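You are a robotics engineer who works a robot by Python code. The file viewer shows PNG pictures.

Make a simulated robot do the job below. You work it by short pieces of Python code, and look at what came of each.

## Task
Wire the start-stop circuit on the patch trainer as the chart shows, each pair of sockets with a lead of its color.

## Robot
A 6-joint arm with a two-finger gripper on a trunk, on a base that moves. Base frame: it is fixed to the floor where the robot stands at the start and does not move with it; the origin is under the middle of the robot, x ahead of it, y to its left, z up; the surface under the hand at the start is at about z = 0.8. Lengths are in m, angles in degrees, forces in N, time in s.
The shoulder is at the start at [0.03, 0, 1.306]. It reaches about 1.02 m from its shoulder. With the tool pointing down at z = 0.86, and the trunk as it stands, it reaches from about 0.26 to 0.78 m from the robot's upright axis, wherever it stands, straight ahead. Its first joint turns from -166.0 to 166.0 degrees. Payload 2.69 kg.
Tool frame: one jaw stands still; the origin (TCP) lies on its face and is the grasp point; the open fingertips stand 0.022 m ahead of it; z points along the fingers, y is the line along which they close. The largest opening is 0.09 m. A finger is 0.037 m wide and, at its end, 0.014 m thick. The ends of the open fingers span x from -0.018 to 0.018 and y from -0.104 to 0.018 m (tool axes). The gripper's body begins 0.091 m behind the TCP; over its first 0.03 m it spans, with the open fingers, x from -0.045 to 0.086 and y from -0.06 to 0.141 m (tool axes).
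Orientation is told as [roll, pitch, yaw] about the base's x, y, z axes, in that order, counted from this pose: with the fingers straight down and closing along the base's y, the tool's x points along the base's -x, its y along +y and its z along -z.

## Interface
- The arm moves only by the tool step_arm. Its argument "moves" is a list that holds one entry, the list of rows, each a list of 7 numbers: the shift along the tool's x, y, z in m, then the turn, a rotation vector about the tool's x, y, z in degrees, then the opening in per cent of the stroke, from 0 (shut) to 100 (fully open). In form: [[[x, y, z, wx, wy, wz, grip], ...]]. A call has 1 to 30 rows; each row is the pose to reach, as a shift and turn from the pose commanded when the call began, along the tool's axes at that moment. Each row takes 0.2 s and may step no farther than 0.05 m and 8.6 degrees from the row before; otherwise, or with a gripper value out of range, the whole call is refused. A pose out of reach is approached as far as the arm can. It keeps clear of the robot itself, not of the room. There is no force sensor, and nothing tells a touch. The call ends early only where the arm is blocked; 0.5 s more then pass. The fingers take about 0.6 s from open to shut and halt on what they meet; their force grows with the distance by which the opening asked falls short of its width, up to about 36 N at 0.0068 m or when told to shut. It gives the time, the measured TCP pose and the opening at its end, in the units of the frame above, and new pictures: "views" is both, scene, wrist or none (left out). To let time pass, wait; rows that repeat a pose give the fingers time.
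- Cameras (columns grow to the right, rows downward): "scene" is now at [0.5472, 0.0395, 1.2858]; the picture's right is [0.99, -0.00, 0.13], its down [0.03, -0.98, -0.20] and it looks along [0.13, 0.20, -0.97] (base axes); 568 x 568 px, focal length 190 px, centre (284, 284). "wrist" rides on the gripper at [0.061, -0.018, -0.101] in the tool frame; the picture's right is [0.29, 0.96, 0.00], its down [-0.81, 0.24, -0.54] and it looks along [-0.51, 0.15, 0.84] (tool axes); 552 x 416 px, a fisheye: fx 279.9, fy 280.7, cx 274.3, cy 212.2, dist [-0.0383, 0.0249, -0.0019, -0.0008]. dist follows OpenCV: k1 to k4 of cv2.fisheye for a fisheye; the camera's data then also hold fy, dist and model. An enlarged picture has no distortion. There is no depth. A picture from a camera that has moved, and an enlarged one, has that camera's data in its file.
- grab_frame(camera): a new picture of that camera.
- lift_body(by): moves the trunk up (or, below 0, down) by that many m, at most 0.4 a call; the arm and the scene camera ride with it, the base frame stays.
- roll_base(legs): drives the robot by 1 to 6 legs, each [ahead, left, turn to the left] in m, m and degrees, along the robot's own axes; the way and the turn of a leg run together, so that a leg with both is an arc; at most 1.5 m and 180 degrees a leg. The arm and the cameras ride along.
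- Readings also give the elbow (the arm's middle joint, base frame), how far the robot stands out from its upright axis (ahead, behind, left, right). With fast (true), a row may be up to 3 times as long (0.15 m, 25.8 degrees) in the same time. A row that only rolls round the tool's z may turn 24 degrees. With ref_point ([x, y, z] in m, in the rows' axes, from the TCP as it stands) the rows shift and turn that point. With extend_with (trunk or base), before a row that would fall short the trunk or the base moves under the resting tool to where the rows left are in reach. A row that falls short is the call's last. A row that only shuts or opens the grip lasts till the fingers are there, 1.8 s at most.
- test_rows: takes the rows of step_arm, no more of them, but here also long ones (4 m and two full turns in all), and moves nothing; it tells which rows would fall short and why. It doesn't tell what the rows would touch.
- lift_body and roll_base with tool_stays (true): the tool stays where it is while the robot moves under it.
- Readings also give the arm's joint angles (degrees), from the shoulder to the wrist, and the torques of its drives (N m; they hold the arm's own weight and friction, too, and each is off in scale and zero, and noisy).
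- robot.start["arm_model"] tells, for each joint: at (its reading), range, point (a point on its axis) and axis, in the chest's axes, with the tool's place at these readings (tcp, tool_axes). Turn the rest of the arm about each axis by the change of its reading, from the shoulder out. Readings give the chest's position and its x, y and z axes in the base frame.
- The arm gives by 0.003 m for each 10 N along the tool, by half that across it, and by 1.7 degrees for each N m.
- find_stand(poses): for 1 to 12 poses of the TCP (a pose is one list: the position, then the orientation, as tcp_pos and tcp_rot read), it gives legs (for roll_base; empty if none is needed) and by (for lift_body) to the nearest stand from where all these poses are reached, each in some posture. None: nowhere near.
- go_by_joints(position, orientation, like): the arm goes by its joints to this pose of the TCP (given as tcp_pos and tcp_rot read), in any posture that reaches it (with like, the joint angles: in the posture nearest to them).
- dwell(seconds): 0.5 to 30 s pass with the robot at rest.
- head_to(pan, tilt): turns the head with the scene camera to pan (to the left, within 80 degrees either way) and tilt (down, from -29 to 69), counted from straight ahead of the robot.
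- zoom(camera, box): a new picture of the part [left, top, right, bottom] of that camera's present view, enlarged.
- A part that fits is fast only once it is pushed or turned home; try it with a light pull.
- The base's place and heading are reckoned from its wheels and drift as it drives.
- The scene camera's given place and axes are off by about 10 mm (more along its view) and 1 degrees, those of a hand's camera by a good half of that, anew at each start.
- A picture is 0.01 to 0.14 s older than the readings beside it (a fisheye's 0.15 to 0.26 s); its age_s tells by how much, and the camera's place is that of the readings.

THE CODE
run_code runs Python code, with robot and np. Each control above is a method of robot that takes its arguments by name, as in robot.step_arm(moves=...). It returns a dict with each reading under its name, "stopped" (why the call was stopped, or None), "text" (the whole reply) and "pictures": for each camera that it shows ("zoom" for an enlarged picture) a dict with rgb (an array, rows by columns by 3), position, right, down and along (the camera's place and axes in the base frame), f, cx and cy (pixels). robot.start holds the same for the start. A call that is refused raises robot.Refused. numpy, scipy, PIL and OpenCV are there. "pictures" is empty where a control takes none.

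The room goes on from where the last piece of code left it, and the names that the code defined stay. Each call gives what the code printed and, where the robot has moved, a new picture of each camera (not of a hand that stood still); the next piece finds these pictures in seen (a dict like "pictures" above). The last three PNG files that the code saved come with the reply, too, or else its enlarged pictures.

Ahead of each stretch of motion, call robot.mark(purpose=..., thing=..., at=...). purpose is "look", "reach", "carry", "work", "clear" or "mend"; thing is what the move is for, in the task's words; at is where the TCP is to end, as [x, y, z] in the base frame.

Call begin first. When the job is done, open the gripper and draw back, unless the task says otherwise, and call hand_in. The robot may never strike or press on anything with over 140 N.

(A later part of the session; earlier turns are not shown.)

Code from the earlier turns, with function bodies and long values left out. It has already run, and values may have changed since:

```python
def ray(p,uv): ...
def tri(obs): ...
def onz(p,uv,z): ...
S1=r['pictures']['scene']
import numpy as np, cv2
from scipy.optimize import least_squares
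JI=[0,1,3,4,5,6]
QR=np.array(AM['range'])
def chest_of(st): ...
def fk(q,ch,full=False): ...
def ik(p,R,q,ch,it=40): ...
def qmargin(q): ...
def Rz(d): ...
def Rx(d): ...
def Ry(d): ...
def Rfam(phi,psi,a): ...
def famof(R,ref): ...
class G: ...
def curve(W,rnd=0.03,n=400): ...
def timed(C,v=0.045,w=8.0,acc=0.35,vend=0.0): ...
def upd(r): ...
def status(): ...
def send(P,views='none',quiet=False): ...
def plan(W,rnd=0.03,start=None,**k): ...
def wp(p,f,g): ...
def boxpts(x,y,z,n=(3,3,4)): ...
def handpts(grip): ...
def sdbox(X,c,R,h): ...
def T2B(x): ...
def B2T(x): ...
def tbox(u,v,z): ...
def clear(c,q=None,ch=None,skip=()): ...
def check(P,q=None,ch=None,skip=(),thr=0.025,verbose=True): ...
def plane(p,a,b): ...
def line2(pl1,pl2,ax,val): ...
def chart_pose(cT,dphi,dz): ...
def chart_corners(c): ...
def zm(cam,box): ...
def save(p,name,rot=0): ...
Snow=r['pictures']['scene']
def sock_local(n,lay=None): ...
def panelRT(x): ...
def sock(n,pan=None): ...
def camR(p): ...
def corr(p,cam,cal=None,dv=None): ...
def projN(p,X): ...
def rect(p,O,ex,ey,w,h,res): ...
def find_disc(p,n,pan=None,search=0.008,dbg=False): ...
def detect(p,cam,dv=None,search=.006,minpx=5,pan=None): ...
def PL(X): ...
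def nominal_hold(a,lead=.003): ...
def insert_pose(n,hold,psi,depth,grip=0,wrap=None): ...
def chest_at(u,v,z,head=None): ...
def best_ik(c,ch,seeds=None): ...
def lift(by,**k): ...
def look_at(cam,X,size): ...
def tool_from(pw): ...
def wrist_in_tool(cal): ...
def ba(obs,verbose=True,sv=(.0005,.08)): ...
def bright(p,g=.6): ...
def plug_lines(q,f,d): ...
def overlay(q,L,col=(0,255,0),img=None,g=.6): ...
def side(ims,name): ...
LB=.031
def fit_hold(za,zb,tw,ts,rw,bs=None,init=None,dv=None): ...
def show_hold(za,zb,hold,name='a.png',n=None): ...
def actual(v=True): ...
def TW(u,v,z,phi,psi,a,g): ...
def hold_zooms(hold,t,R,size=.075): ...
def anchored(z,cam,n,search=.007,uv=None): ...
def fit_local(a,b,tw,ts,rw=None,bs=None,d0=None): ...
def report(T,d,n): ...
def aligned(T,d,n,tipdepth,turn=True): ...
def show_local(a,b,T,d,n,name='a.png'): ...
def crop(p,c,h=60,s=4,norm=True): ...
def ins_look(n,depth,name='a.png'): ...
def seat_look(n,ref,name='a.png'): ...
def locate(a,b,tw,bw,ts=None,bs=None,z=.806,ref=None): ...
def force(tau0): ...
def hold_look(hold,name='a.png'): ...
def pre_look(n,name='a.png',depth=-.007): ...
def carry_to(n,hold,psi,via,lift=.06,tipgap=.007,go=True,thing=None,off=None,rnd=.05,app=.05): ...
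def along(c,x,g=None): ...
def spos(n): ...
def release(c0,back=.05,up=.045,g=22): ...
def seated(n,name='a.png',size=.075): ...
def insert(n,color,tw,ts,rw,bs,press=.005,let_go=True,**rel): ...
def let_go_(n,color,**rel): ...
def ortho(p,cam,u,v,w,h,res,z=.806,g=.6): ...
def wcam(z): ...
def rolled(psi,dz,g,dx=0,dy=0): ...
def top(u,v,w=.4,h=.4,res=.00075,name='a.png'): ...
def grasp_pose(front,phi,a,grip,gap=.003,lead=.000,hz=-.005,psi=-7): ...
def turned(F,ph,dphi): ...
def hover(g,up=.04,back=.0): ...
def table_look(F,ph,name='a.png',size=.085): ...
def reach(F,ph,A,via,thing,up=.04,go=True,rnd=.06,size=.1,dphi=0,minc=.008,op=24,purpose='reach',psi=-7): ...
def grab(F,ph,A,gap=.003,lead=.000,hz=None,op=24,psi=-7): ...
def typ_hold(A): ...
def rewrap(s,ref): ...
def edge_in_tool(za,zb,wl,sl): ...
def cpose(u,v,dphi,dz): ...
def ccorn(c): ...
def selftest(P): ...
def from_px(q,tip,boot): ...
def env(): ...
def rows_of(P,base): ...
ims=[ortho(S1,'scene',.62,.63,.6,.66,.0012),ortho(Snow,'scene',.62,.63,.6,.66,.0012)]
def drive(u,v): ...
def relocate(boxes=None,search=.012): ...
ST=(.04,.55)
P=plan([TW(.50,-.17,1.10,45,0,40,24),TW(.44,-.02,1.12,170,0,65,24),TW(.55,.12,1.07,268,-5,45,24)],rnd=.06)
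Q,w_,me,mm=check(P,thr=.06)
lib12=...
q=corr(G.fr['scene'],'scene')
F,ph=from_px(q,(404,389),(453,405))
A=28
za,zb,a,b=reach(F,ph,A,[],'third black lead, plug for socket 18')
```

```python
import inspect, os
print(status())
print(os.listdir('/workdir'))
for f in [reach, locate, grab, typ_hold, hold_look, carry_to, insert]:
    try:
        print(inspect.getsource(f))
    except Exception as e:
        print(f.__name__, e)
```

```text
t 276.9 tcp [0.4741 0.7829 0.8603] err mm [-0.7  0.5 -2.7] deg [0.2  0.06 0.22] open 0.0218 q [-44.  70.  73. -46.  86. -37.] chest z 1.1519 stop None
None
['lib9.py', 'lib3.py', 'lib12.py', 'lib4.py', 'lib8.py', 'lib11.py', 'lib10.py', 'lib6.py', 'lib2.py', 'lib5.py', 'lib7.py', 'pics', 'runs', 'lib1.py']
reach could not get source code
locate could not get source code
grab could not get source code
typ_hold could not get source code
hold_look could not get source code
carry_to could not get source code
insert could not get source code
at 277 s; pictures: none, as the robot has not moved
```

View /workdir/lib1.py

```text
     1	
     2	import numpy as np, cv2
     3	from PIL import Image, ImageDraw
     4	from scipy.spatial.transform import Rotation as Rot
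     5	from scipy.optimize import least_squares
     6	from scipy.ndimage import gaussian_filter1d
     7	AM=robot.start['arm_model']
     8	JI=[0,1,3,4,5,6]
     9	Q0=np.array(AM['at']);QR=np.array(AM['range'])
    10	AX=[np.array(a)/max(np.linalg.norm(a),1e-9) for a in AM['axis']];PT=np.array(AM['point'])
    11	TC0=np.array(AM['tcp']);TR0=np.array(AM['tool_axes']).T
    12	u_,_,v_=np.linalg.svd(TR0);TR0=u_@v_
    13	def rod(a,t):
    14	    K=np.array([[0,-a[2],a[1]],[a[2],0,-a[0]],[-a[1],a[0],0]]);return np.eye(3)+np.sin(t)*K+(1-np.cos(t))*K@K
    15	def chest_of(st): return np.array(st['chest position']),np.array(st['chest axes']).T
    16	def fk(q,ch,full=False):
    17	    R=ch[1].copy();t=ch[0].copy();P={};A={}
    18	    for i in JI:
    19	        P[i]=R@PT[i]+t;A[i]=R@AX[i]
    20	        Ri=rod(AX[i],np.radians(q[i]-Q0[i]));t=t+R@(PT[i]-Ri@PT[i]);R=R@Ri
    21	    if full: return R@TC0+t,R@TR0,P,A
    22	    return R@TC0+t,R@TR0
    23	def ik(p,R,q,ch,it=40):
    24	    q=np.array(q,float)
    25	    for k in range(it):
    26	        p1,R1,P,A=fk(q,ch,True)
    27	        e=np.r_[p-p1,0.3*Rot.from_matrix(R@R1.T).as_rotvec()]
    28	        if np.linalg.norm(e)<2e-5: break
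    29	        J=np.array([np.r_[np.cross(A[i],p1-P[i]),0.3*A[i]] for i in JI]).T
    30	        d=np.linalg.solve(J.T@J+1e-5*np.eye(6),J.T@e);m=np.abs(d).max()
    31	        if m>0.35:d*=0.35/m
    32	        q[JI]+=np.degrees(d)
    33	    return q,np.linalg.norm(e)
    34	def qmargin(q): return min(min(q[i]-QR[i,0],QR[i,1]-q[i]) for i in JI)
    35	def Rz(d): return rod(np.array([0,0,1.]),np.radians(d))
    36	def Rx(d): return rod(np.array([1.,0,0]),np.radians(d))
    37	def Ry(d): return rod(np.array([0,1.,0]),np.radians(d))
    38	RB=np.array([[0,0,1.],[0,-1,0],[1,0,0]])   # a=0: tool z along +X, tool x up
    39	def Rfam(phi,psi,a): return Rz(phi)@Rx(psi)@Ry(a)@RB
    40	def famof(R,ref):
    41	    f=lambda x:np.r_[Rot.from_matrix(Rfam(*x).T@R).as_rotvec()]
    42	    return least_squares(f,np.array(ref,float)).x
    43	class G: pass
    44	def curve(W,rnd=0.03,n=400):
    45	    "W rows: x,y,z,phi,psi,a,grip ; polyline with rounded corners"
    46	    W=np.array(W,float)
    47	    sc=np.array([1,1,1,.0055,.0055,.0055,0.0002])
    48	    d=np.linalg.norm(np.diff(W,axis=0)*sc,axis=1)+1e-9;s=np.r_[0,np.cumsum(d)]
    49	    ss=np.linspace(0,s[-1],n);C=np.array([np.interp(ss,s,W[:,k]) for k in range(7)]).T
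    50	    if rnd>0 and len(W)>2:
    51	        sg=min(rnd/(ss[1]),n/5);m=min(n-1,int(4*sg)+1)
    52	        E=np.vstack([2*C[0]-C[m:0:-1],C,2*C[-1]-C[-2:-m-2:-1]])
    53	        C=gaussian_filter1d(E,sg,axis=0,mode='nearest')[m:m+n];C[0]=W[0];C[-1]=W[-1]
    54	    return C
    55	def timed(C,v=0.045,w=8.0,acc=0.35,vend=0.0):
    56	    Rs=Rot.from_matrix(np.array([Rfam(*c[3:6]) for c in C]))
    57	    dp=np.linalg.norm(np.diff(C[:,:3],axis=0),axis=1);dr=np.degrees((Rs[:-1].inv()*Rs[1:]).magnitude())
    58	    c=np.maximum(np.maximum(dp/v,dr/w),np.abs(np.diff(C[:,6]))/40)+1e-9
    59	    s=np.r_[0,np.cumsum(c)];L=s[-1]
    60	    sm=(s[:-1]+s[1:])/2
    61	    sp=np.minimum(1,np.minimum(np.sqrt(2*acc*1.3*sm),np.sqrt(2*acc*(L-sm))))
    62	    t=np.r_[0,np.cumsum(c/sp)];N=max(1,int(np.ceil(t[-1])))
    63	    tt=np.linspace(0,t[-1],N+1)[1:]
    64	    return np.array([np.interp(tt,t,C[:,k]) for k in range(7)]).T
    65	def rows_of(P,base):
    66	    p0=base[:3];Rb=Rfam(*base[3:6]);out=[]
    67	    for c in P:
    68	        out.append([float(x) for x in np.r_[Rb.T@(c[:3]-p0),np.degrees(Rot.from_matrix(Rb.T@Rfam(*c[3:6])).as_rotvec()),np.clip(c[6],0,100)]])
    69	    return out
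    70	def upd(r):
    71	    G.st=r;G.q=np.array(r['joint angles']);G.ch=chest_of(r);G.p=np.array(r['tcp_pos']);G.R=Rof(r['tcp_rot'])
    72	def status():
    73	    e=G.p-G.cmd[:3];er=np.degrees(Rot.from_matrix(G.R@Rfam(*G.cmd[3:6]).T).as_rotvec())
    74	    print('t',G.st['time'],'tcp',G.p,'err mm',np.round(e*1000,1),'deg',np.round(er,2),'open',G.st['opening'],'q',np.round(G.q[JI]),'chest z',G.ch[0][2],'stop',G.st['stopped'])
    75	def send(P,views='none',quiet=False):
    76	    P=np.array(P);chunks=[];i=0;base=G.cmd.copy()
    77	    while i<len(P):
    78	        Rb=Rfam(*base[3:6]);j=i
    79	        while j<len(P) and j-i<30 and np.degrees(Rot.from_matrix(Rb.T@Rfam(*P[j,3:6])).magnitude())<176: j+=1
    80	        chunks.append((i,j));base=P[j-1];i=j
    81	    for i,j in chunks:
    82	        r=robot.step_arm(moves=[rows_of(P[i:j],G.cmd)],views=views if j==len(P) else 'none')
    83	        upd(r);G.cmd=P[j-1].copy();G.log.append((G.cmd.copy(),r['tcp_pos'],r['tcp_rot'],r['joint angles'],r['joint torques'],r['opening']))
    84	        if r['stopped'] or np.linalg.norm(G.p-G.cmd[:3])>0.012:
    85	            print('!!!',r['text']);status();raise RuntimeError('move fell short')
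    86	    if not quiet: status()
    87	    return r
    88	def plan(W,rnd=0.03,start=None,**k):
    89	    return timed(curve([G.cmd if start is None else start]+[np.array(w,float) for w in W],rnd),**k)
    90	def wp(p,f,g): return np.r_[p,f,g]
    91	
```

View /workdir/lib2.py

```text
     1	
     2	def boxpts(x,y,z,n=(3,3,4)):
     3	    return np.array([[a,b,c,0] for a in np.linspace(*x,n[0]) for b in np.linspace(*y,n[1]) for c in np.linspace(*z,n[2])])
     4	def handpts(grip):
     5	    o=grip*0.0009
     6	    D={'fix':np.vstack([boxpts((-.018,.018),(0,.016),(-.028,.022),(5,2,5)),boxpts((-.022,.022),(0,.03),(-.091,-.028),(3,2,5))]),
     7	       'mov':np.vstack([boxpts((-.018,.018),(-o-.016,-o),(-.02,.022),(5,2,5)),boxpts((-.024,.024),(-.055-o*.45,-.015-o*.45),(-.091,-.02),(3,3,5))]),
     8	       'body':boxpts((-.045,.086),(-.06,.06),(-.135,-.091),(7,7,3)),
     9	       'rear':np.array([[0,0,z,.055] for z in(-.15,-.18,-.21)]+[[0,0,-.238,.065]]),
    10	       'head':np.array([[0,.09,-.162,.087],[0,.11,-.072,.022]])}
    11	    return D
    12	def sdbox(X,c,R,h):
    13	    d=np.abs((X-c)@R)-h
    14	    return np.linalg.norm(np.maximum(d,0),axis=1)+np.minimum(d.max(1),0)
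    15	def T2B(x): return G.To+Rz(G.th)@np.array(x,float)
    16	def B2T(x): return (np.array(x,float)-G.To)@Rz(G.th)
    17	def tbox(u,v,z): return (T2B([np.mean(u),np.mean(v),np.mean(z)]),Rz(G.th),np.array([np.ptp(u),np.ptp(v),np.ptp(z)])/2)
    18	def env():
    19	    E={'table':tbox((.32,.96),(-.46,.925),(.7,G.zt)),'panel':tbox((G.up,G.up+.105),G.pv,(.8,G.ptop)),'wall':tbox((.96,1.2),(-2,2),(0,3)),
    20	       'side':tbox((.55,1.0),(-.7,-.53),(0,1.1))}
    21	    if G.chart is not None:
    22	        c,az=G.chart;Rc=Rz(G.th+az)@Ry(31)
    23	        E['chart']=(T2B(c)-Rc[:,2]*.149,Rc,np.array([.004,.215,.149]))
    24	    for k,b in G.extra.items(): E[k]=tbox(*b)
    25	    return E
    26	def clear(c,q=None,ch=None,skip=()):
    27	    R=Rfam(*c[3:6]);out={};parts={k:(v[:,:3]@R.T+c[:3],v[:,3]) for k,v in handpts(c[6]).items()}
    28	    if q is not None:
    29	        _,_,P,_=fk(q,ch,True);parts['fore']=(np.linspace(P[5],P[3],8),np.full(8,.06))
    30	    for e,b in env().items():
    31	        for k,(X,r) in parts.items():
    32	            if (k,e) in skip or e in skip: continue
    33	            out[(k,e)]=float((sdbox(X,*b)-r).min())
    34	    return out
    35	def check(P,q=None,ch=None,skip=(),thr=0.025,verbose=True):
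    36	    q=G.q.copy() if q is None else q;ch=G.ch if ch is None else ch
    37	    worst={};mm=1e9;me=0;dq=0;Q=[]
    38	    for i,c in enumerate(P):
    39	        q2,e=ik(c[:3],Rfam(*c[3:6]),q,ch);dq=max(dq,np.abs(q2-q).max());q=q2;Q.append(q);mm=min(mm,qmargin(q));me=max(me,e)
    40	        for k,v in clear(c,q,ch,skip).items():
    41	            if v<worst.get(k,(9,))[0]: worst[k]=(v,i)
    42	    Q=np.array(Q)
    43	    if verbose:
    44	        print('rows',len(P),'ikerr %.4f margin %.0f maxdq %.0f'%(me,mm,dq),'qend',np.round(q[JI]),'min elbow %.0f min|j6| %.0f'%(Q[:,3].min(),np.abs(Q[:,5]).min()))
    45	        print('  near:',', '.join('%s/%s %.0f@%d'%(k[0],k[1],v[0]*1000,v[1]) for k,v in sorted(worst.items(),key=lambda t:t[1][0]) if v[0]<thr))
    46	    return Q,worst,me,mm
    47	
```

```python
F,ph=locate(a,b,(314,169),(254,411)); print(F,ph,A,G.cmd)
side([overlay(q,plug_lines(q,F,Rz(ph)[:,0]),g=.5) for q in (a,b)],'a.png')
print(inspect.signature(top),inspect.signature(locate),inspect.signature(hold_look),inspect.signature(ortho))
```

```text
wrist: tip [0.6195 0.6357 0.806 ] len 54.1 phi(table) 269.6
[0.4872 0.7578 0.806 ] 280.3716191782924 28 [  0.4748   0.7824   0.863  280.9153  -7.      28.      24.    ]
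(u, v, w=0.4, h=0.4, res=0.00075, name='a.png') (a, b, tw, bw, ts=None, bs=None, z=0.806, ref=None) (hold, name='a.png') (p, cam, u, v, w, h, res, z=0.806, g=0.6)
at 277 s; pictures: a.png
```

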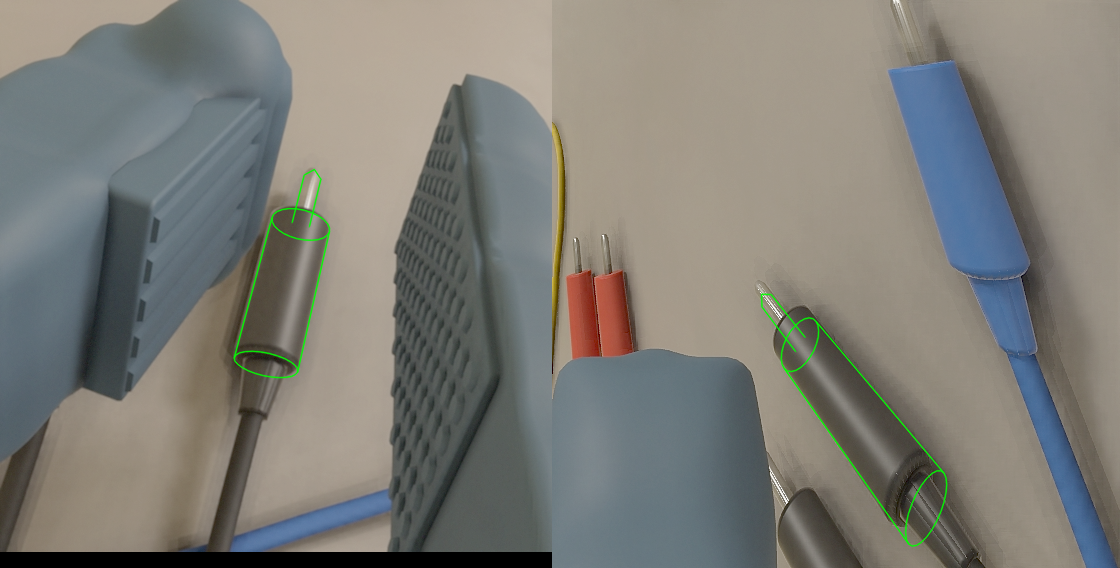

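```python
t,R=grab(F,ph,A,lead=.0005); status()
hold=typ_hold(A); za,zb=hold_look(hold)[:2] if True else None
```

```text
touch -8.5 N; t 278.9 tcp [0.479  0.7856 0.8238] err mm [ 0.3  1.9 -0.2] deg [-0.15 -0.4   0.2 ] open 0.0109 q [-43.  76.  67. -46.  86. -36.] chest z 1.1512 stop None
true-cmd mm [-0.1  1.6 -1. ] deg [-0.17 -0.47  0.16]
force [-2.2  0.1 -8.2] C1 z 0.7970 reading 0.7978
t 278.9 tcp [0.479  0.7856 0.8238] err mm [ 0.3  1.9 -0.2] deg [-0.15 -0.4   0.2 ] open 0.0109 q [-43.  76.  67. -46.  86. -36.] chest z 1.1512 stop None
at 279 s; pictures: scene, wrist, a.png
```

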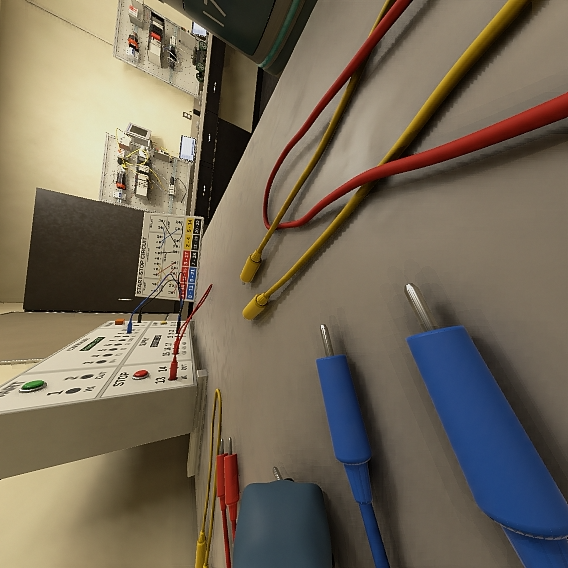

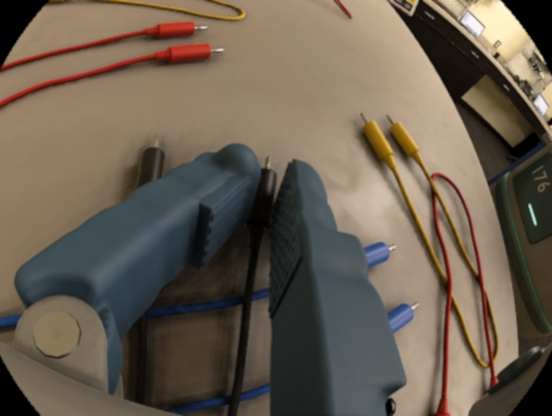

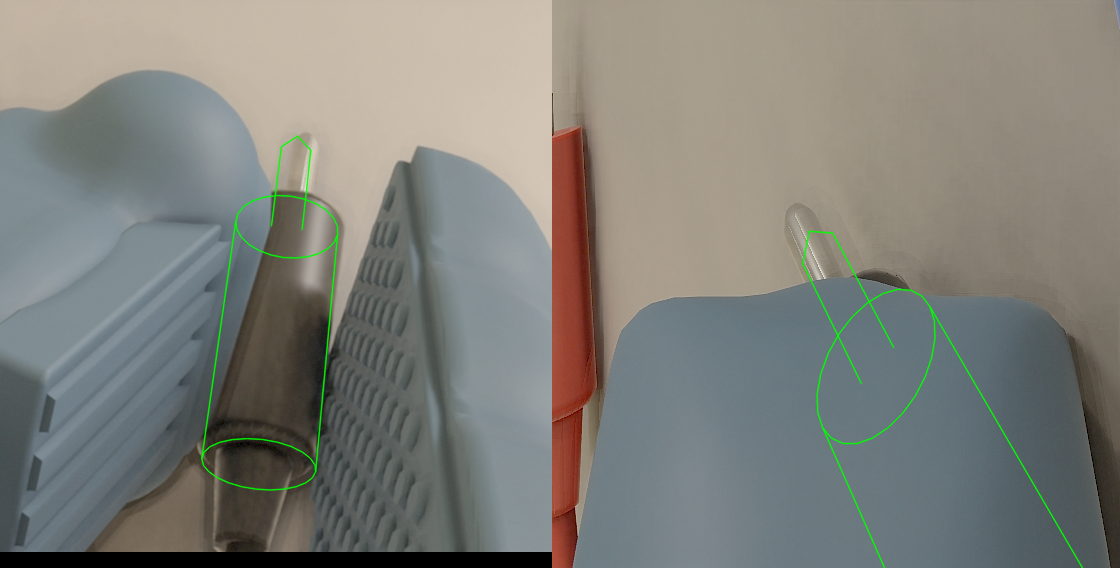

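```python
hold=fit_hold(za,zb,(305,134),(243,206),(258,452),(263,265),init=hold)
show_hold(za,zb,hold,'b.png')
print(B2T(G.cmd[:3]),G.cmd, G.th)
for psi in(-55,-40,-25,0):
    s=insert_pose(18,hold,psi,0); print(psi,B2T(s[:3]),s[3:6],[np.round(q[JI]) for q in best_ik(s,G.ch)][:3])
    print({k:round(v*1000) for k,v in clear(s).items() if v<.03})
top(.6,.35,w=.9,h=.7,res=.001)
```

```text
hold f mm [-0.3 -7.2 34.1] alpha 26.6 yaw -0.9 res [ 5.9 -6.   1.8  5.5  0.1 -2.8  5.5]
[0.616  0.6767 0.824 ] [  0.4787   0.7837   0.824  280.3716  -7.      28.       0.    ] 10.73451476703628
-55 [0.6907 0.0084 0.8775] [  9.2132 -54.9906  25.3576] [array([ 36.,  71.,  82., 149.,  51., -43.]), array([ 36.,  71.,  82., -31., -51., 137.])]
{('mov', 'table'): 25, ('body', 'table'): 27, ('fix', 'panel'): 2, ('mov', 'panel'): 2, ('fix', 'p19'): 13, ('mov', 'p19'): 21, ('head', 'p9'): 24}
-40 [0.6907 0.0043 0.8793] [  9.5951 -39.9947  25.8818] [array([ 37.,  69.,  80., 138.,  45., -21.]), array([ 37.,  69.,  80., -42., -45., 159.])]
{('fix', 'panel'): 2, ('mov', 'panel'): 2, ('fix', 'p19'): 9, ('mov', 'p19'): 21, ('head', 'p9'): 21}
-25 [ 0.6907 -0.      0.88  ] [  9.7683 -24.9974  26.2159] [array([ 39.,  69.,  76., 123.,  42.,   4.]), array([  39.,   69.,   76.,  -57.,  -42., -176.])]
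{('fix', 'panel'): 2, ('mov', 'panel'): 2, ('fix', 'p19'): 8, ('mov', 'p19'): 22, ('head', 'p9'): 30}
0 [ 0.6907 -0.0072  0.8786] [ 9.8486 -0.0007 26.6384] [array([42., 73., 65., 98., 46., 49.]), array([  42.,   73.,   65.,  -82.,  -46., -131.])]
{('fix', 'panel'): 2, ('mov', 'panel'): 2, ('fix', 'p19'): 5, ('mov', 'p19'): 26, ('body', 'p9'): 13}
at 279 s; pictures: b.png, a.png
```

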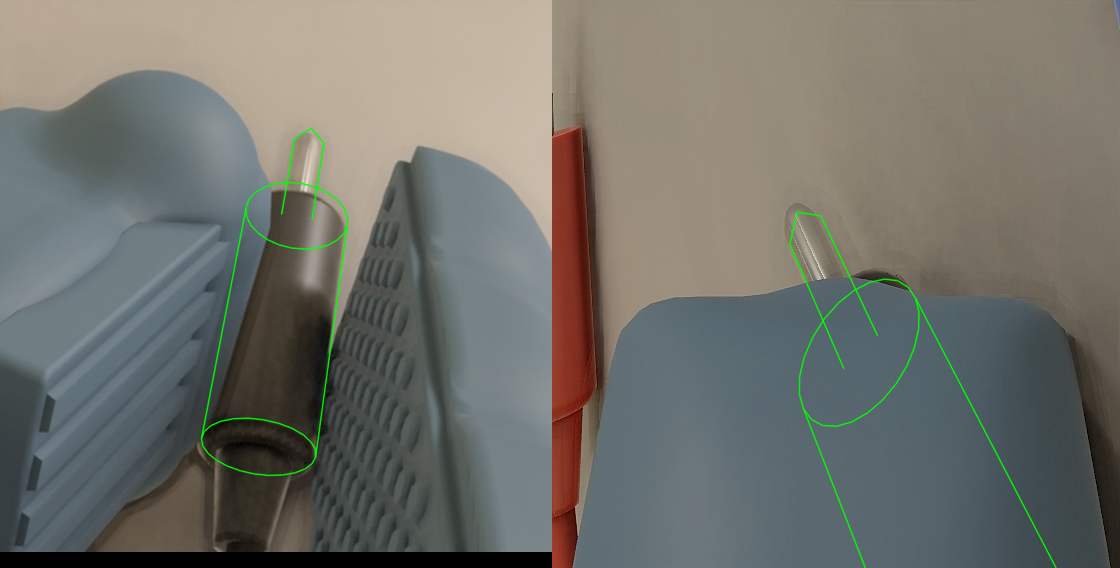

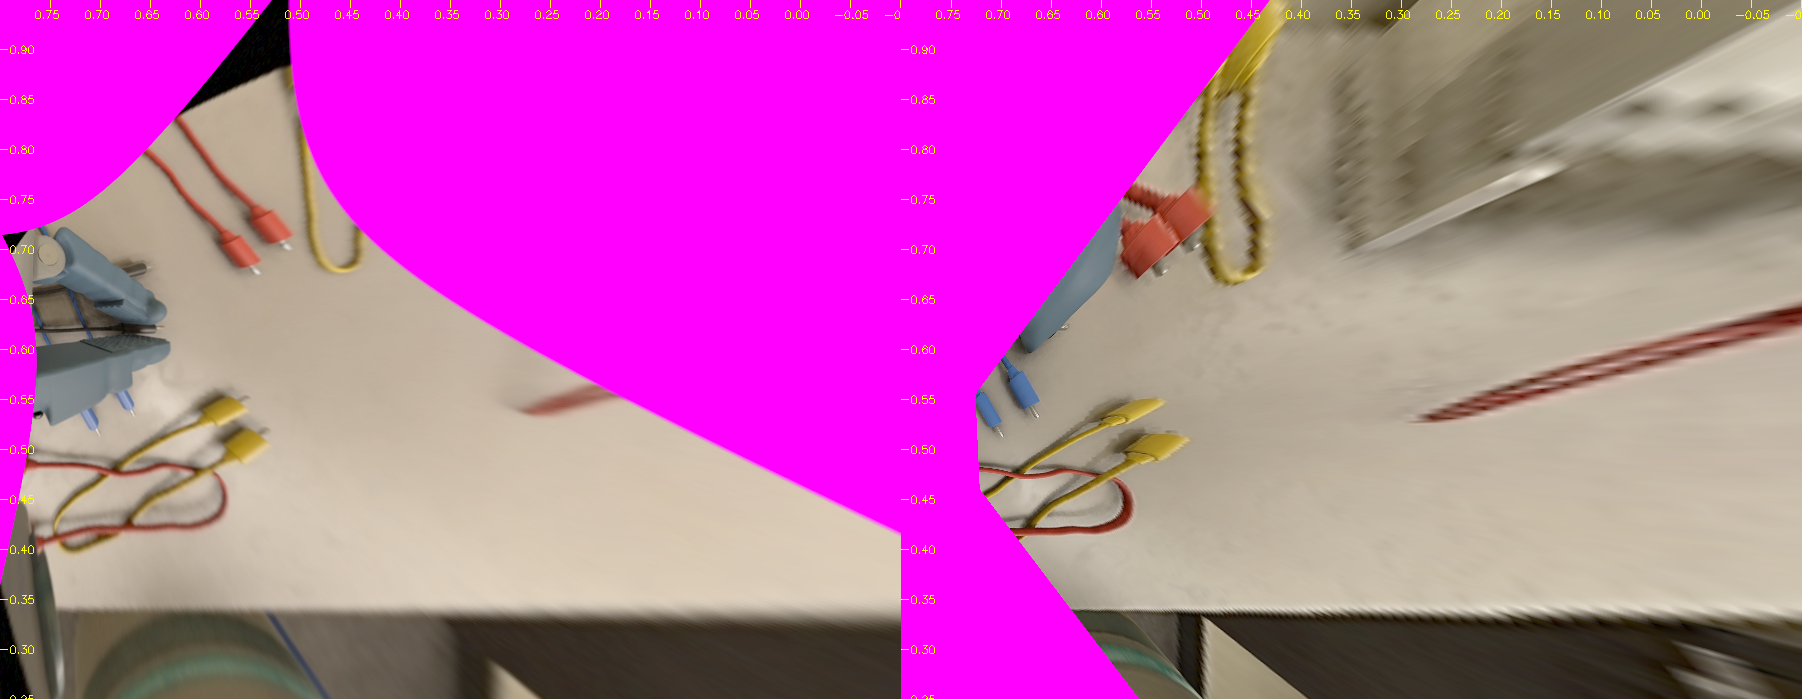

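```python
via=[TW(.616,.70,1.02,262,-7,28,0),TW(.60,.68,1.2,215,-7,28,0),TW(.58,.58,1.31,150,-7,28,0),TW(.58,.35,1.31,70,-10,28,0),
     TW(.60,.14,1.30,10,-15,28,0),TW(.60,.135,1.25,0,-20,28,0),TW(.53,.13,1.17,0,-25,28,0),TW(.52,.09,1.04,0,-40,27,0),TW(.58,.025,.92,0,-50,26,0)]
P,Q=carry_to(18,hold,-50,via,go=False)
print(np.round(Q[::4][:,JI])); print(selftest(P))
```

```text
rows 50 ikerr 0.0000 margin -35 maxdq 15 qend [ 38.  69.  85. 145.  51. -37.] min elbow 33 min|j6| 37
  near: fix/p19 10@49
[[-43.  74.  68. -46.  87. -38.]
 [-43.  61.  67. -40. 101. -43.]
 [-35.  60.  46. -27. 131. -38.]
 [-24.  60.  33.  -4. 149. -12.]
 [-12.  51.  42.  27. 145.  22.]
 [  2.  41.  57.  42. 131.  39.]
 [ 17.  32.  72.  50. 115.  47.]
 [ 30.  25.  84.  58.  97.  53.]
 [ 39.  20.  92.  66.  76.  58.]
 [ 40.  17.  99.  77.  48.  59.]
 [ 44.  23. 121. 117.  43.   4.]
 [ 45.  48. 112. 137.  57. -34.]
 [ 39.  68.  87. 144.  52. -38.]]
would fall short: row 5, 6, 7, 8, 9, 10, 11, 12, 13, 14, 15, 16, 17, 18, 19, 20, 21, 22, 23, 24, 25, 26, 27, 28, 29, 30 (row 5: joint 5 at its end (1 is at the shoulder); short by 0.033 m and 8.0 degrees; another posture of the arm reaches the last pose; with extend_with the robot looks for a place from which the rows are in reach)
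False
at 279 s; pictures: scene, wrist
```

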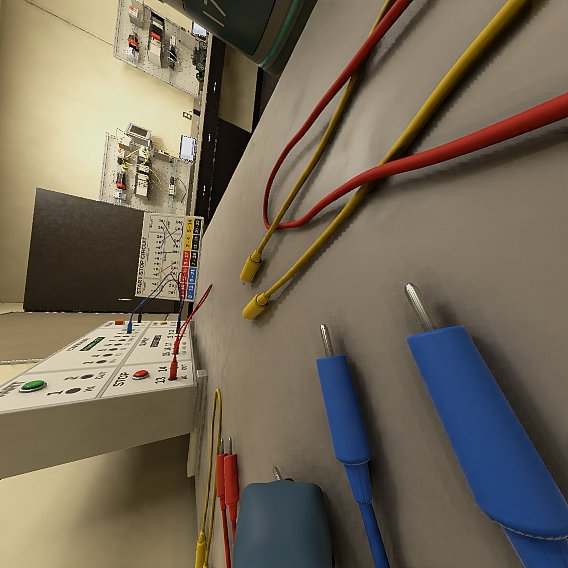

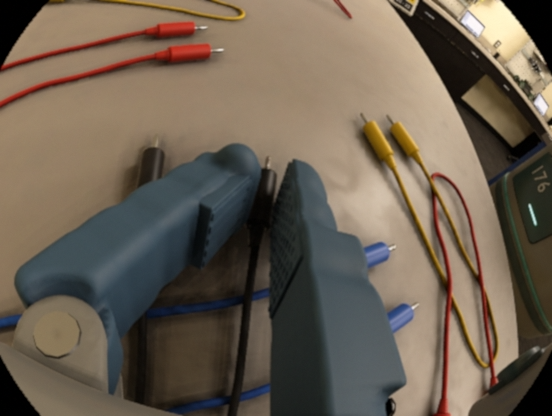

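```python
print(QR, fk(G.q,G.ch,True)[2][1])
via=[TW(.616,.69,.93,262,-7,38,0),TW(.615,.69,1.0,215,-7,62,0),TW(.61,.68,1.06,160,-7,70,0),TW(.60,.66,1.17,100,-7,60,0),TW(.59,.58,1.30,55,-7,40,0),TW(.59,.35,1.31,30,-10,28,0),
     TW(.60,.14,1.30,5,-15,28,0),TW(.60,.135,1.25,0,-20,28,0),TW(.53,.13,1.17,0,-25,28,0),TW(.52,.09,1.04,0,-40,27,0),TW(.58,.025,.92,0,-50,26,0)]
P,Q=carry_to(18,hold,-50,via,go=False)
print(np.round(Q[::3][:,JI])); print(selftest(P))
```

```text
[[-164.  164.]
 [ -84.  118.]
 [   0.    0.]
 [   2.  147.]
 [-164.  164.]
 [-115.  115.]
 [-172.  172.]] [-0.0333  0.5493  1.1518]
rows 53 ikerr 0.0000 margin 19 maxdq 15 qend [ 38.  69.  85. 145.  51. -37.] min elbow 66 min|j6| 37
  near: fix/p19 10@52
[[-43.  74.  68. -45.  86. -38.]
 [-39.  63.  69. -32.  90. -40.]
 [-34.  59.  66. -17.  92. -33.]
 [-28.  53.  69.  -4.  88. -21.]
 [-24.  47.  74.   6.  84.  -5.]
 [-21.  41.  81.  13.  77.  11.]
 [-17.  35.  87.  20.  73.  29.]
 [-14.  28.  91.  27.  71.  45.]
 [-10.  20.  98.  35.  66.  61.]
 [ -3.  11. 104.  46.  63.  71.]
 [  5.   2. 111.  57.  57.  77.]
 [ 21.   3. 112.  67.  57.  68.]
 [ 33.   8. 109.  74.  54.  63.]
 [ 38.  15. 103.  79.  43.  61.]
 [ 42.  19. 118. 108.  39.  19.]
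 [ 46.  34. 121. 130.  51. -21.]
 [ 44.  55. 106. 139.  58. -37.]
 [ 39.  68.  87. 144.  52. -38.]]
True
at 279 s; pictures: scene, wrist
```

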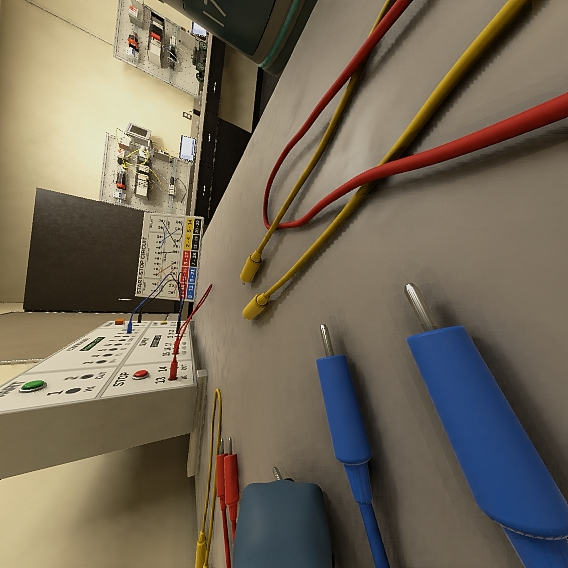

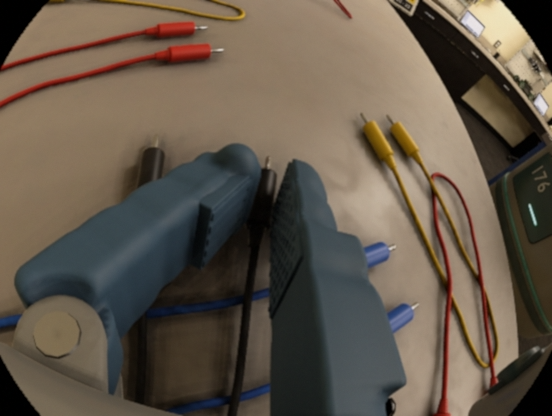

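```python
via[-1]=TW(.58,.03,.92,0,-52,26,0)
za,zb,a,b=carry_to(18,hold,-53,via,thing='black lead, plug for socket 18')
```

```text
rows 53 ikerr 0.0000 margin 17 maxdq 15 qend [ 38.  69.  85. 147.  53. -41.] min elbow 66 min|j6| 37
  near: fix/p19 11@52
t 292.1 tcp [0.6575 0.1398 0.8742] err mm [ 1.1  3.6 -2.8] deg [ 0.27 -0.06  0.43] open 0.01 q [ 37.  69.  86. 147.  53. -42.] chest z 1.1506 stop None
wrist disc off mm [1.3 1.9] inl 66; scene disc off mm [1.5 0.6] inl 72;
at 292 s; pictures: scene, wrist, a.png, b.png
```

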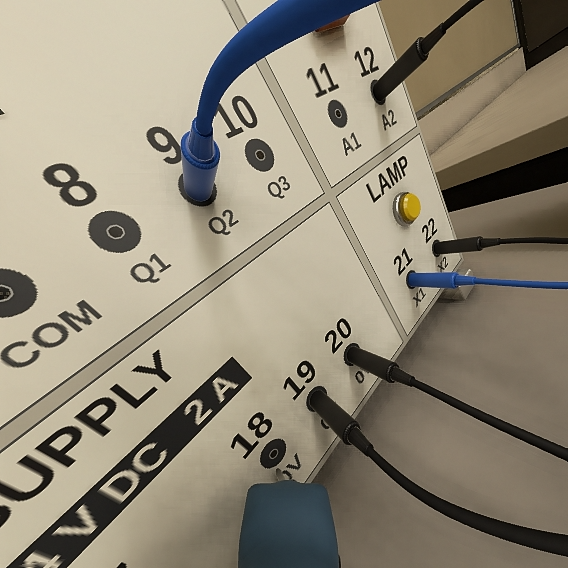

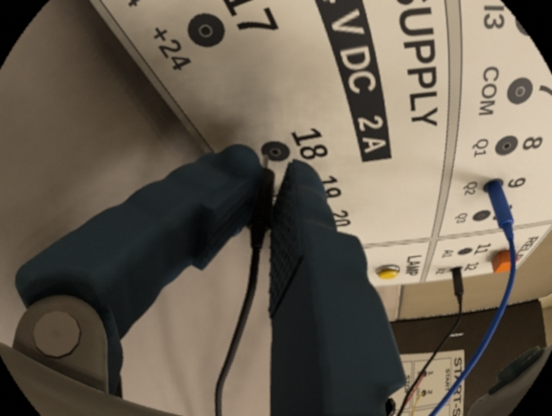

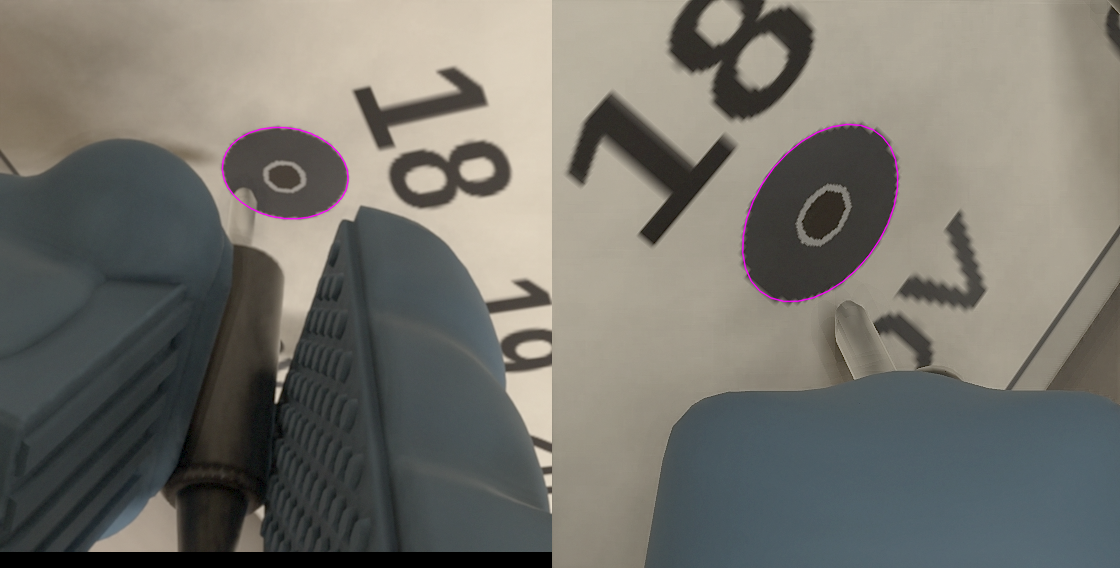

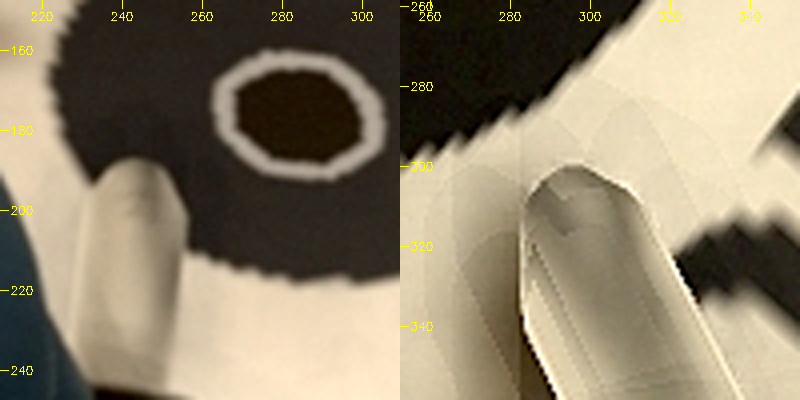

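```python
ok=insert(18,'black',(244,189),(294,302),(213,496),(316,360)); print(ok)
```

```text
res [-0.6  2.3 -3.3  0.9  0.6 -0.6 -0.1 -1.6  2.4]
tip: depth -4.8 left 3.0 up -4.1 mm; axis left 2.2 up -2.4 deg
fed: depth 6.2 force [ 9.4 -4.1 -1.8] 0.01
pressed: depth 15.4 force [14.  -5.5 -2.2] 0.01
pulled: depth 15.0 force [-0.3  0.3  2.7]
pulled: depth 14.9 force [-0.2 -2.5  0.1]
pull test unclear
no disc in wrist
no disc in scene

False
at 296 s; pictures: scene, wrist, a.png
```

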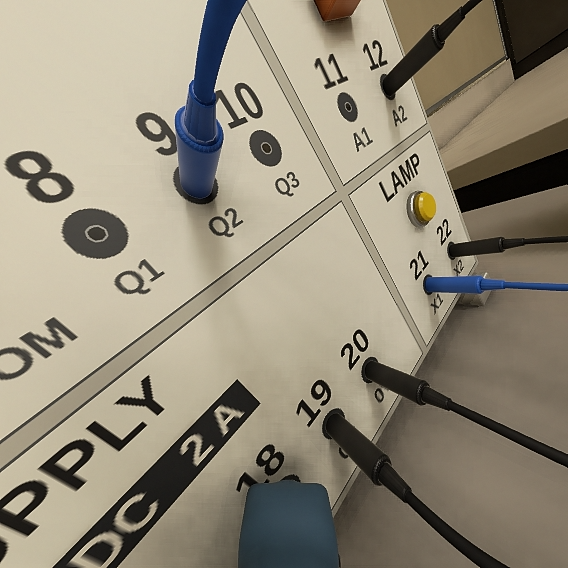

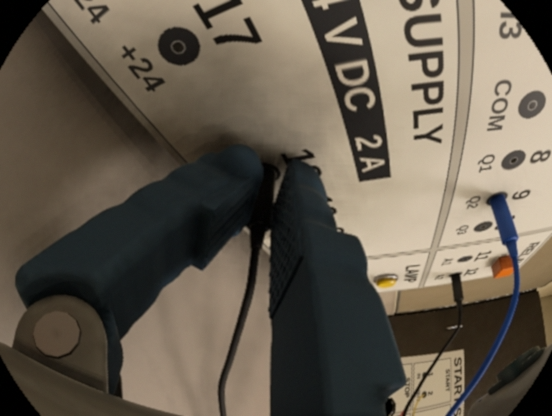

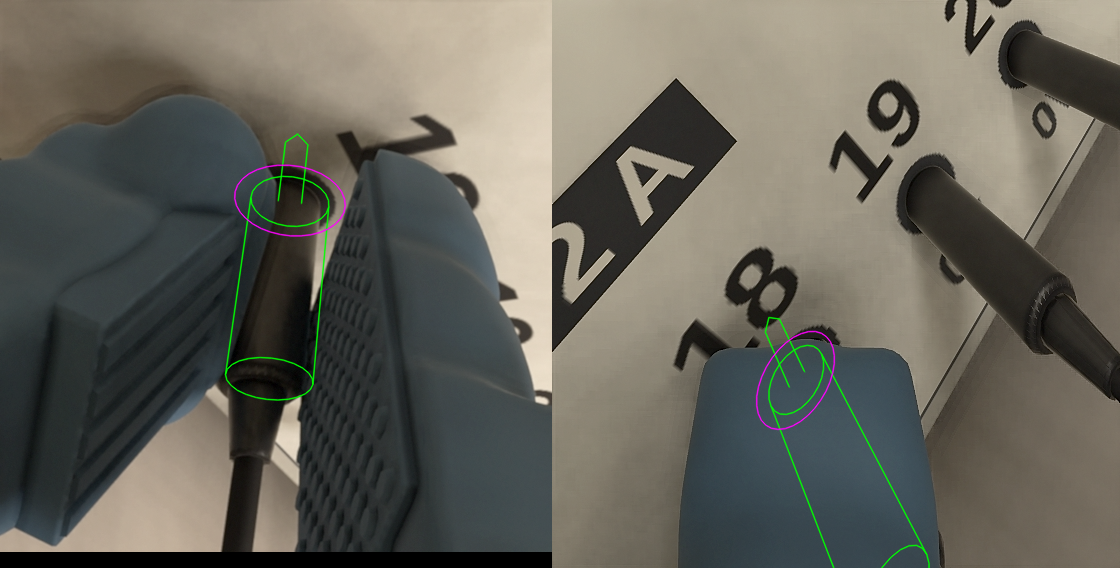

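```python
nrm=panelRT(G.pan)[0][:,0]
x=(G.cmd[:3]-G.home[:3])@nrm; print('x',x*1000,'neutral',G.neutral*1000, force(G.tau0))
s1=spos(18)
send([along(G.home,x-.0014)]*2,quiet=True); print(spos(18)-s1, force(G.tau0))
for l in G.log[-6:]: print(np.round((l[0][:3]-G.home[:3])@nrm*1000,1),np.round((np.array(l[1])-G.home[:3])@nrm*1000,1),l[4])
```

```text
x -2.258135588734218 neutral -2.2009485977436767 [-0.1601 -2.5145  0.1371]
[-0.2335  0.3471 -0.0044] [-5.4063 -1.1463  0.6953]
-18.6 -16.8 [0.43, -33.87, -0.62, -8.81, 0.34, 1.67, -0.08]
-7.0 -6.7 [-1.99, -34.91, -0.63, -11.63, 0.31, 1.82, 0.01]
5.0 1.8 [-3.14, -35.35, -0.69, -13.44, -0.11, 2.27, 0.1]
-0.8 1.6 [0.39, -36.42, -0.36, -9.64, 0.36, 1.96, 0.06]
-2.3 1.6 [2.09, -34.38, -0.56, -9.55, 0.79, 1.67, 0.03]
-3.7 1.5 [3.97, -33.72, -0.85, -8.0, 0.93, 1.38, 0.02]
at 297 s; pictures: scene, wrist
```

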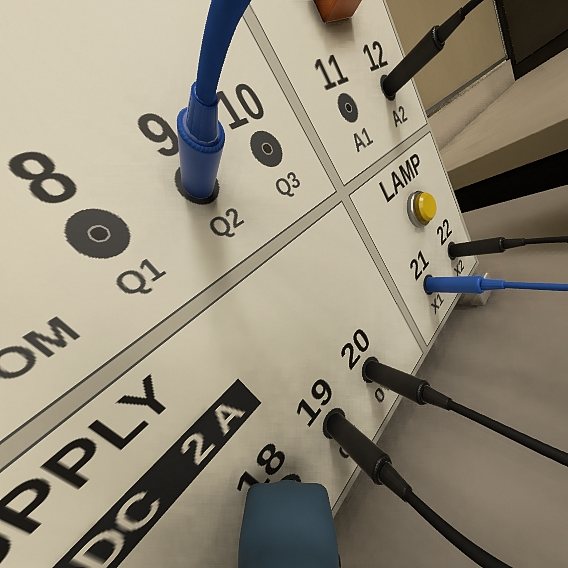

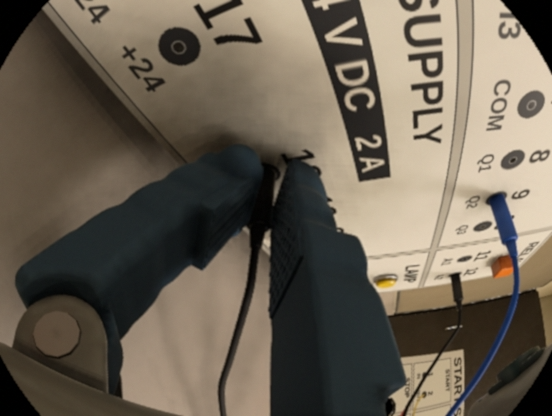

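```python
G.neutral=-.0003
let_go_(18,'black')
top(.55,.15,w=.6,h=.45,res=.0008,name='b.png')
```

```text
t 299.0 tcp [0.6217 0.1643 0.9073] err mm [ 2.6  3.1 -2.9] deg [0.12 0.28 0.45] open 0.0201 q [ 37.  62.  98. 151.  59. -46.] chest z 1.1515 stop None
wrist disc off mm [1.6 1.1] inl 43; scene disc off mm [1.8 0.5] inl 50;
at 299 s; pictures: scene, wrist, a.png, b.png
```

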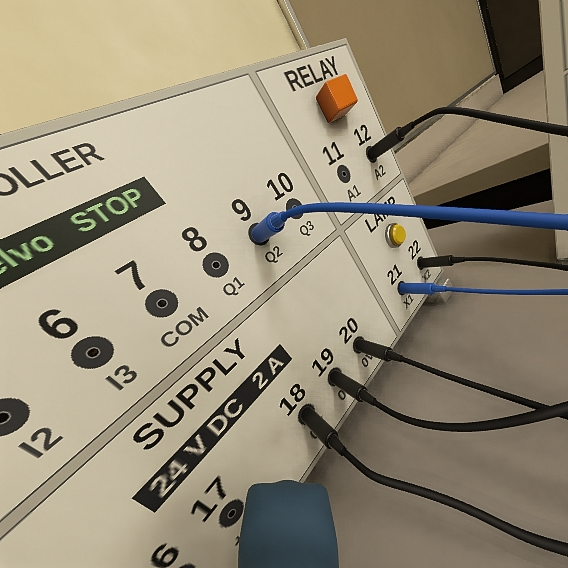

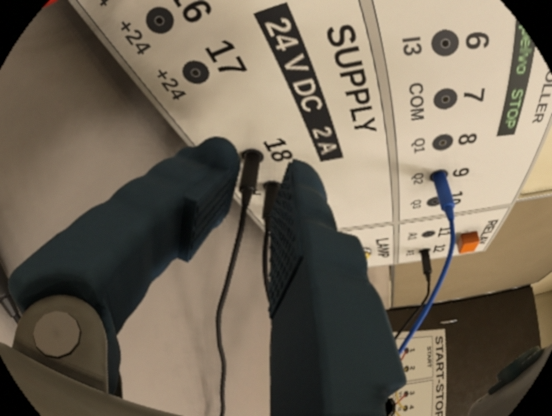

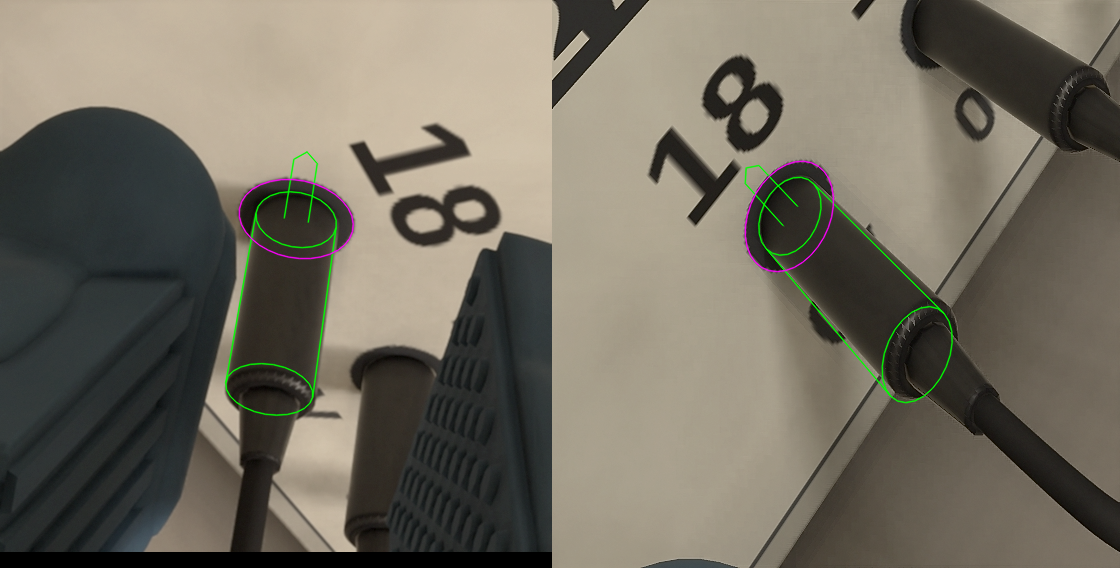

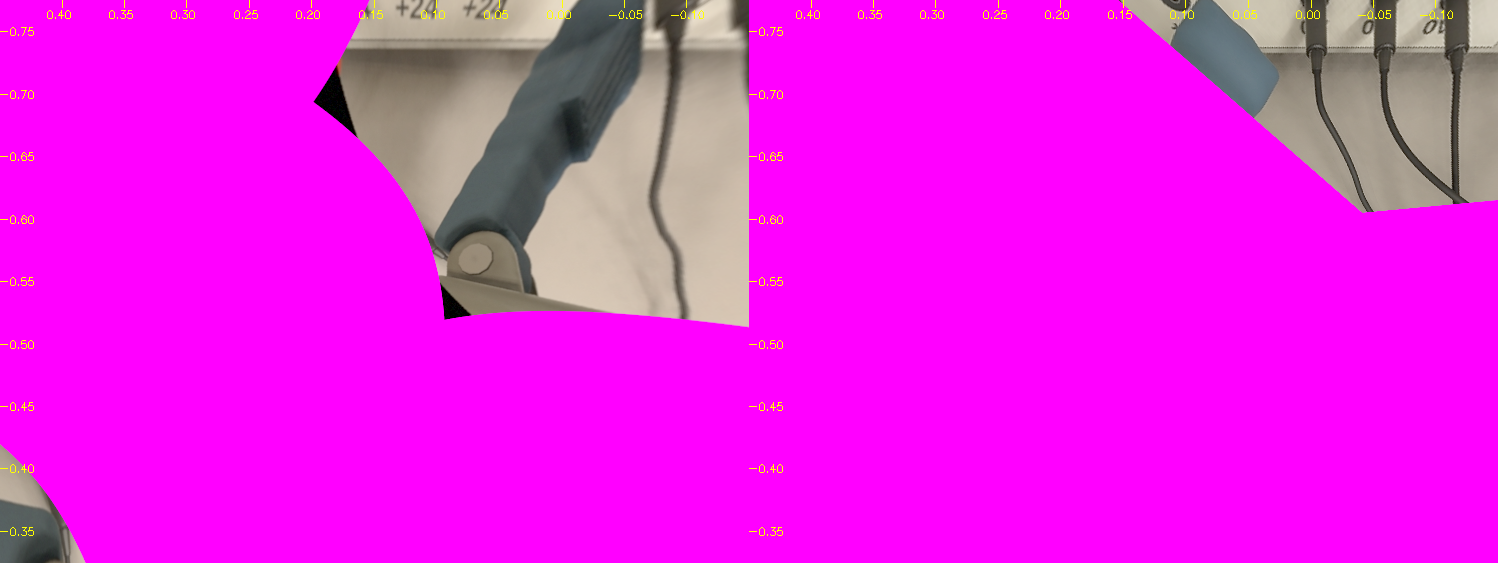

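```python
z=zm('wrist',[0,230,110,340]); side([bright(z,.5)],'a.png'); q=corr(z,'wrist')
print(B2T(G.cmd[:3]),G.cmd)
```

```text
[0.6381 0.039  0.9102] [  0.6191   0.1612   0.9102   5.2597 -52.8824  22.4627  22.    ]
at 299 s; pictures: a.png
```

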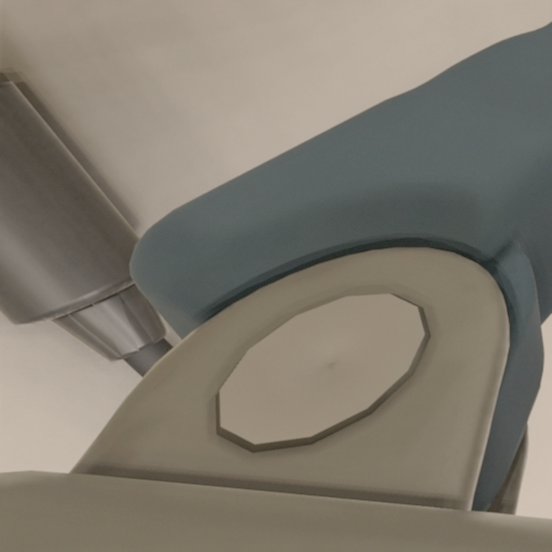

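```python
Rr=onz(q,(76,292),.806);Bt=onz(q,(139,346),.806);E1=onz(q,(12,84),.808);E2=onz(q,(135,240),.808)
print(B2T(Rr),B2T(Bt),B2T(E1),B2T(E2))
for p1,p2 in((Rr,Bt),(E1,E2)): print(np.degrees(np.arctan2(*(p1-p2)[1::-1]))-G.th,np.linalg.norm(p1-p2))
```

```text
[0.5761 0.1038 0.806 ] [0.5697 0.0943 0.806 ] [0.6003 0.1232 0.808 ] [0.5836 0.1029 0.808 ]
56.0047550755753 0.01153020446515021
50.631036517699556 0.026357359323156842
at 299 s; pictures: none, as the robot has not moved
```

```python
pw=robot.grab_frame(camera='wrist')['pictures']['wrist'];ps=robot.grab_frame(camera='scene')['pictures']['scene']
qw=corr(pw,'wrist');qs=corr(ps,'scene')
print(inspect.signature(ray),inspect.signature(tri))
def mask_pts(p,col):
    im=p['rgb'].astype(float);r,g,b_=im[...,0],im[...,1],im[...,2]
    m={'blue':(b_>1.8*r+8)&(b_>1.35*g),'red':(r>2.2*g+10)&(r>2.2*b_),'yellow':(r>2.2*b_+20)&(g>.62*r)&(g>2*b_)}[col]
    return m
def cable3d(qw,qs,pw,ps,col,step=25):
    mw=mask_pts(pw,col);ms=mask_pts(ps,col);dw=cv2.distanceTransform(ms.astype(np.uint8),cv2.DIST_L2,3)
    ys,xs=np.nonzero(mw);out=[]
    for x,y in list(zip(xs,ys))[::step]:
        o,d=ray(qw,(x,y));s=np.linspace(.05,.6,551);X=o+s[:,None]*d;ok=(X-qs['position'])@qs['along']>.005
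        uv=projN(qs,X);ok&=(uv>=0).all(1)&(uv<567).all(1)
        v=np.zeros(len(s));v[ok]=dw[uv[ok,1].round().astype(int),uv[ok,0].round().astype(int)]
        if v.max()>0: out.append(B2T(X[v.argmax()]))
    return np.array(out)
print(np.round(cable3d(qw,qs,pw,ps,'blue',40),3))
F=Rr+Rz(53+G.th)[:,0]*LB;ph=53+G.th
for dp in(0,-15,-25):
    g=grasp_pose(*turned(F,ph,dp),28,24);R=Rfam(*g[3:6]);print(dp,B2T(g[:3]+R@[0,.09,-.162]),[np.round(q[JI]) for q in best_ik(g,G.ch)][:2],{k:round(v*1000) for k,v in clear(g).items() if v<.04})
```

```text
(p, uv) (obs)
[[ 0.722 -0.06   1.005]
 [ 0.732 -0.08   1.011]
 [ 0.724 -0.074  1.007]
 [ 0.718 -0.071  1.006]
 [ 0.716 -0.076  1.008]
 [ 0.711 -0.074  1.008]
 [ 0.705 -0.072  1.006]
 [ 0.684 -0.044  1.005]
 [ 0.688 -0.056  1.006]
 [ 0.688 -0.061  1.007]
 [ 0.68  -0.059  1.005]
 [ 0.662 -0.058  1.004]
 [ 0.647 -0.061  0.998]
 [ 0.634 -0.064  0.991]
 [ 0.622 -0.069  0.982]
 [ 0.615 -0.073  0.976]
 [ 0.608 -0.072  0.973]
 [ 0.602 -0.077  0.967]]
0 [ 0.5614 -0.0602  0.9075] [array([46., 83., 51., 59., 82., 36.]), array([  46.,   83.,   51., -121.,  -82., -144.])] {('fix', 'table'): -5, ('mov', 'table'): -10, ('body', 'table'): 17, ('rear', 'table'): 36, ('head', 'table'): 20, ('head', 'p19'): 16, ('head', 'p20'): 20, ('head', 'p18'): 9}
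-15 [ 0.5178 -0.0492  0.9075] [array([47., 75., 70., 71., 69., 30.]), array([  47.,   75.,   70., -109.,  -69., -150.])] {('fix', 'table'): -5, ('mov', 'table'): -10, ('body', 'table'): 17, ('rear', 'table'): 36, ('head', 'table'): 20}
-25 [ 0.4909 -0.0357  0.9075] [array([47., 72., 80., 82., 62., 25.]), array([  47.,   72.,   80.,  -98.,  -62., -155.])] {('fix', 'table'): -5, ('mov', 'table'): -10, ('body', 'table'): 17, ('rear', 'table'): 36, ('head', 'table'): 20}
at 299 s; pictures: none, as the robot has not moved
```

```python
A=28
za,zb,a,b=reach(F,ph,A,[TW(.595,.095,.905,12,-30,27,28)],'black lead, free plug for socket 7',dphi=-14,op=30)
```

```text
rows 11 ikerr 0.0000 margin 14 maxdq 11 qend [47. 71. 72. 70. 70. 32.] min elbow 72 min|j6| 56
  near: 
rows 1 ikerr 0.0000 margin 42 maxdq 5 qend [47. 76. 68. 70. 70. 30.] min elbow 68 min|j6| 70
  near: body/table 17@0, head/table 20@0
t 301.7 tcp [0.554  0.2157 0.8608] err mm [ 2.3  3.2 -2.2] deg [0.36 0.06 0.26] open 0.0262 q [47. 70. 72. 70. 71. 32.] chest z 1.1509 stop None
true-cmd mm [ 1.   1.7 -2.4] deg [0.34 0.12 0.19]
at 302 s; pictures: scene, wrist, a.png
```

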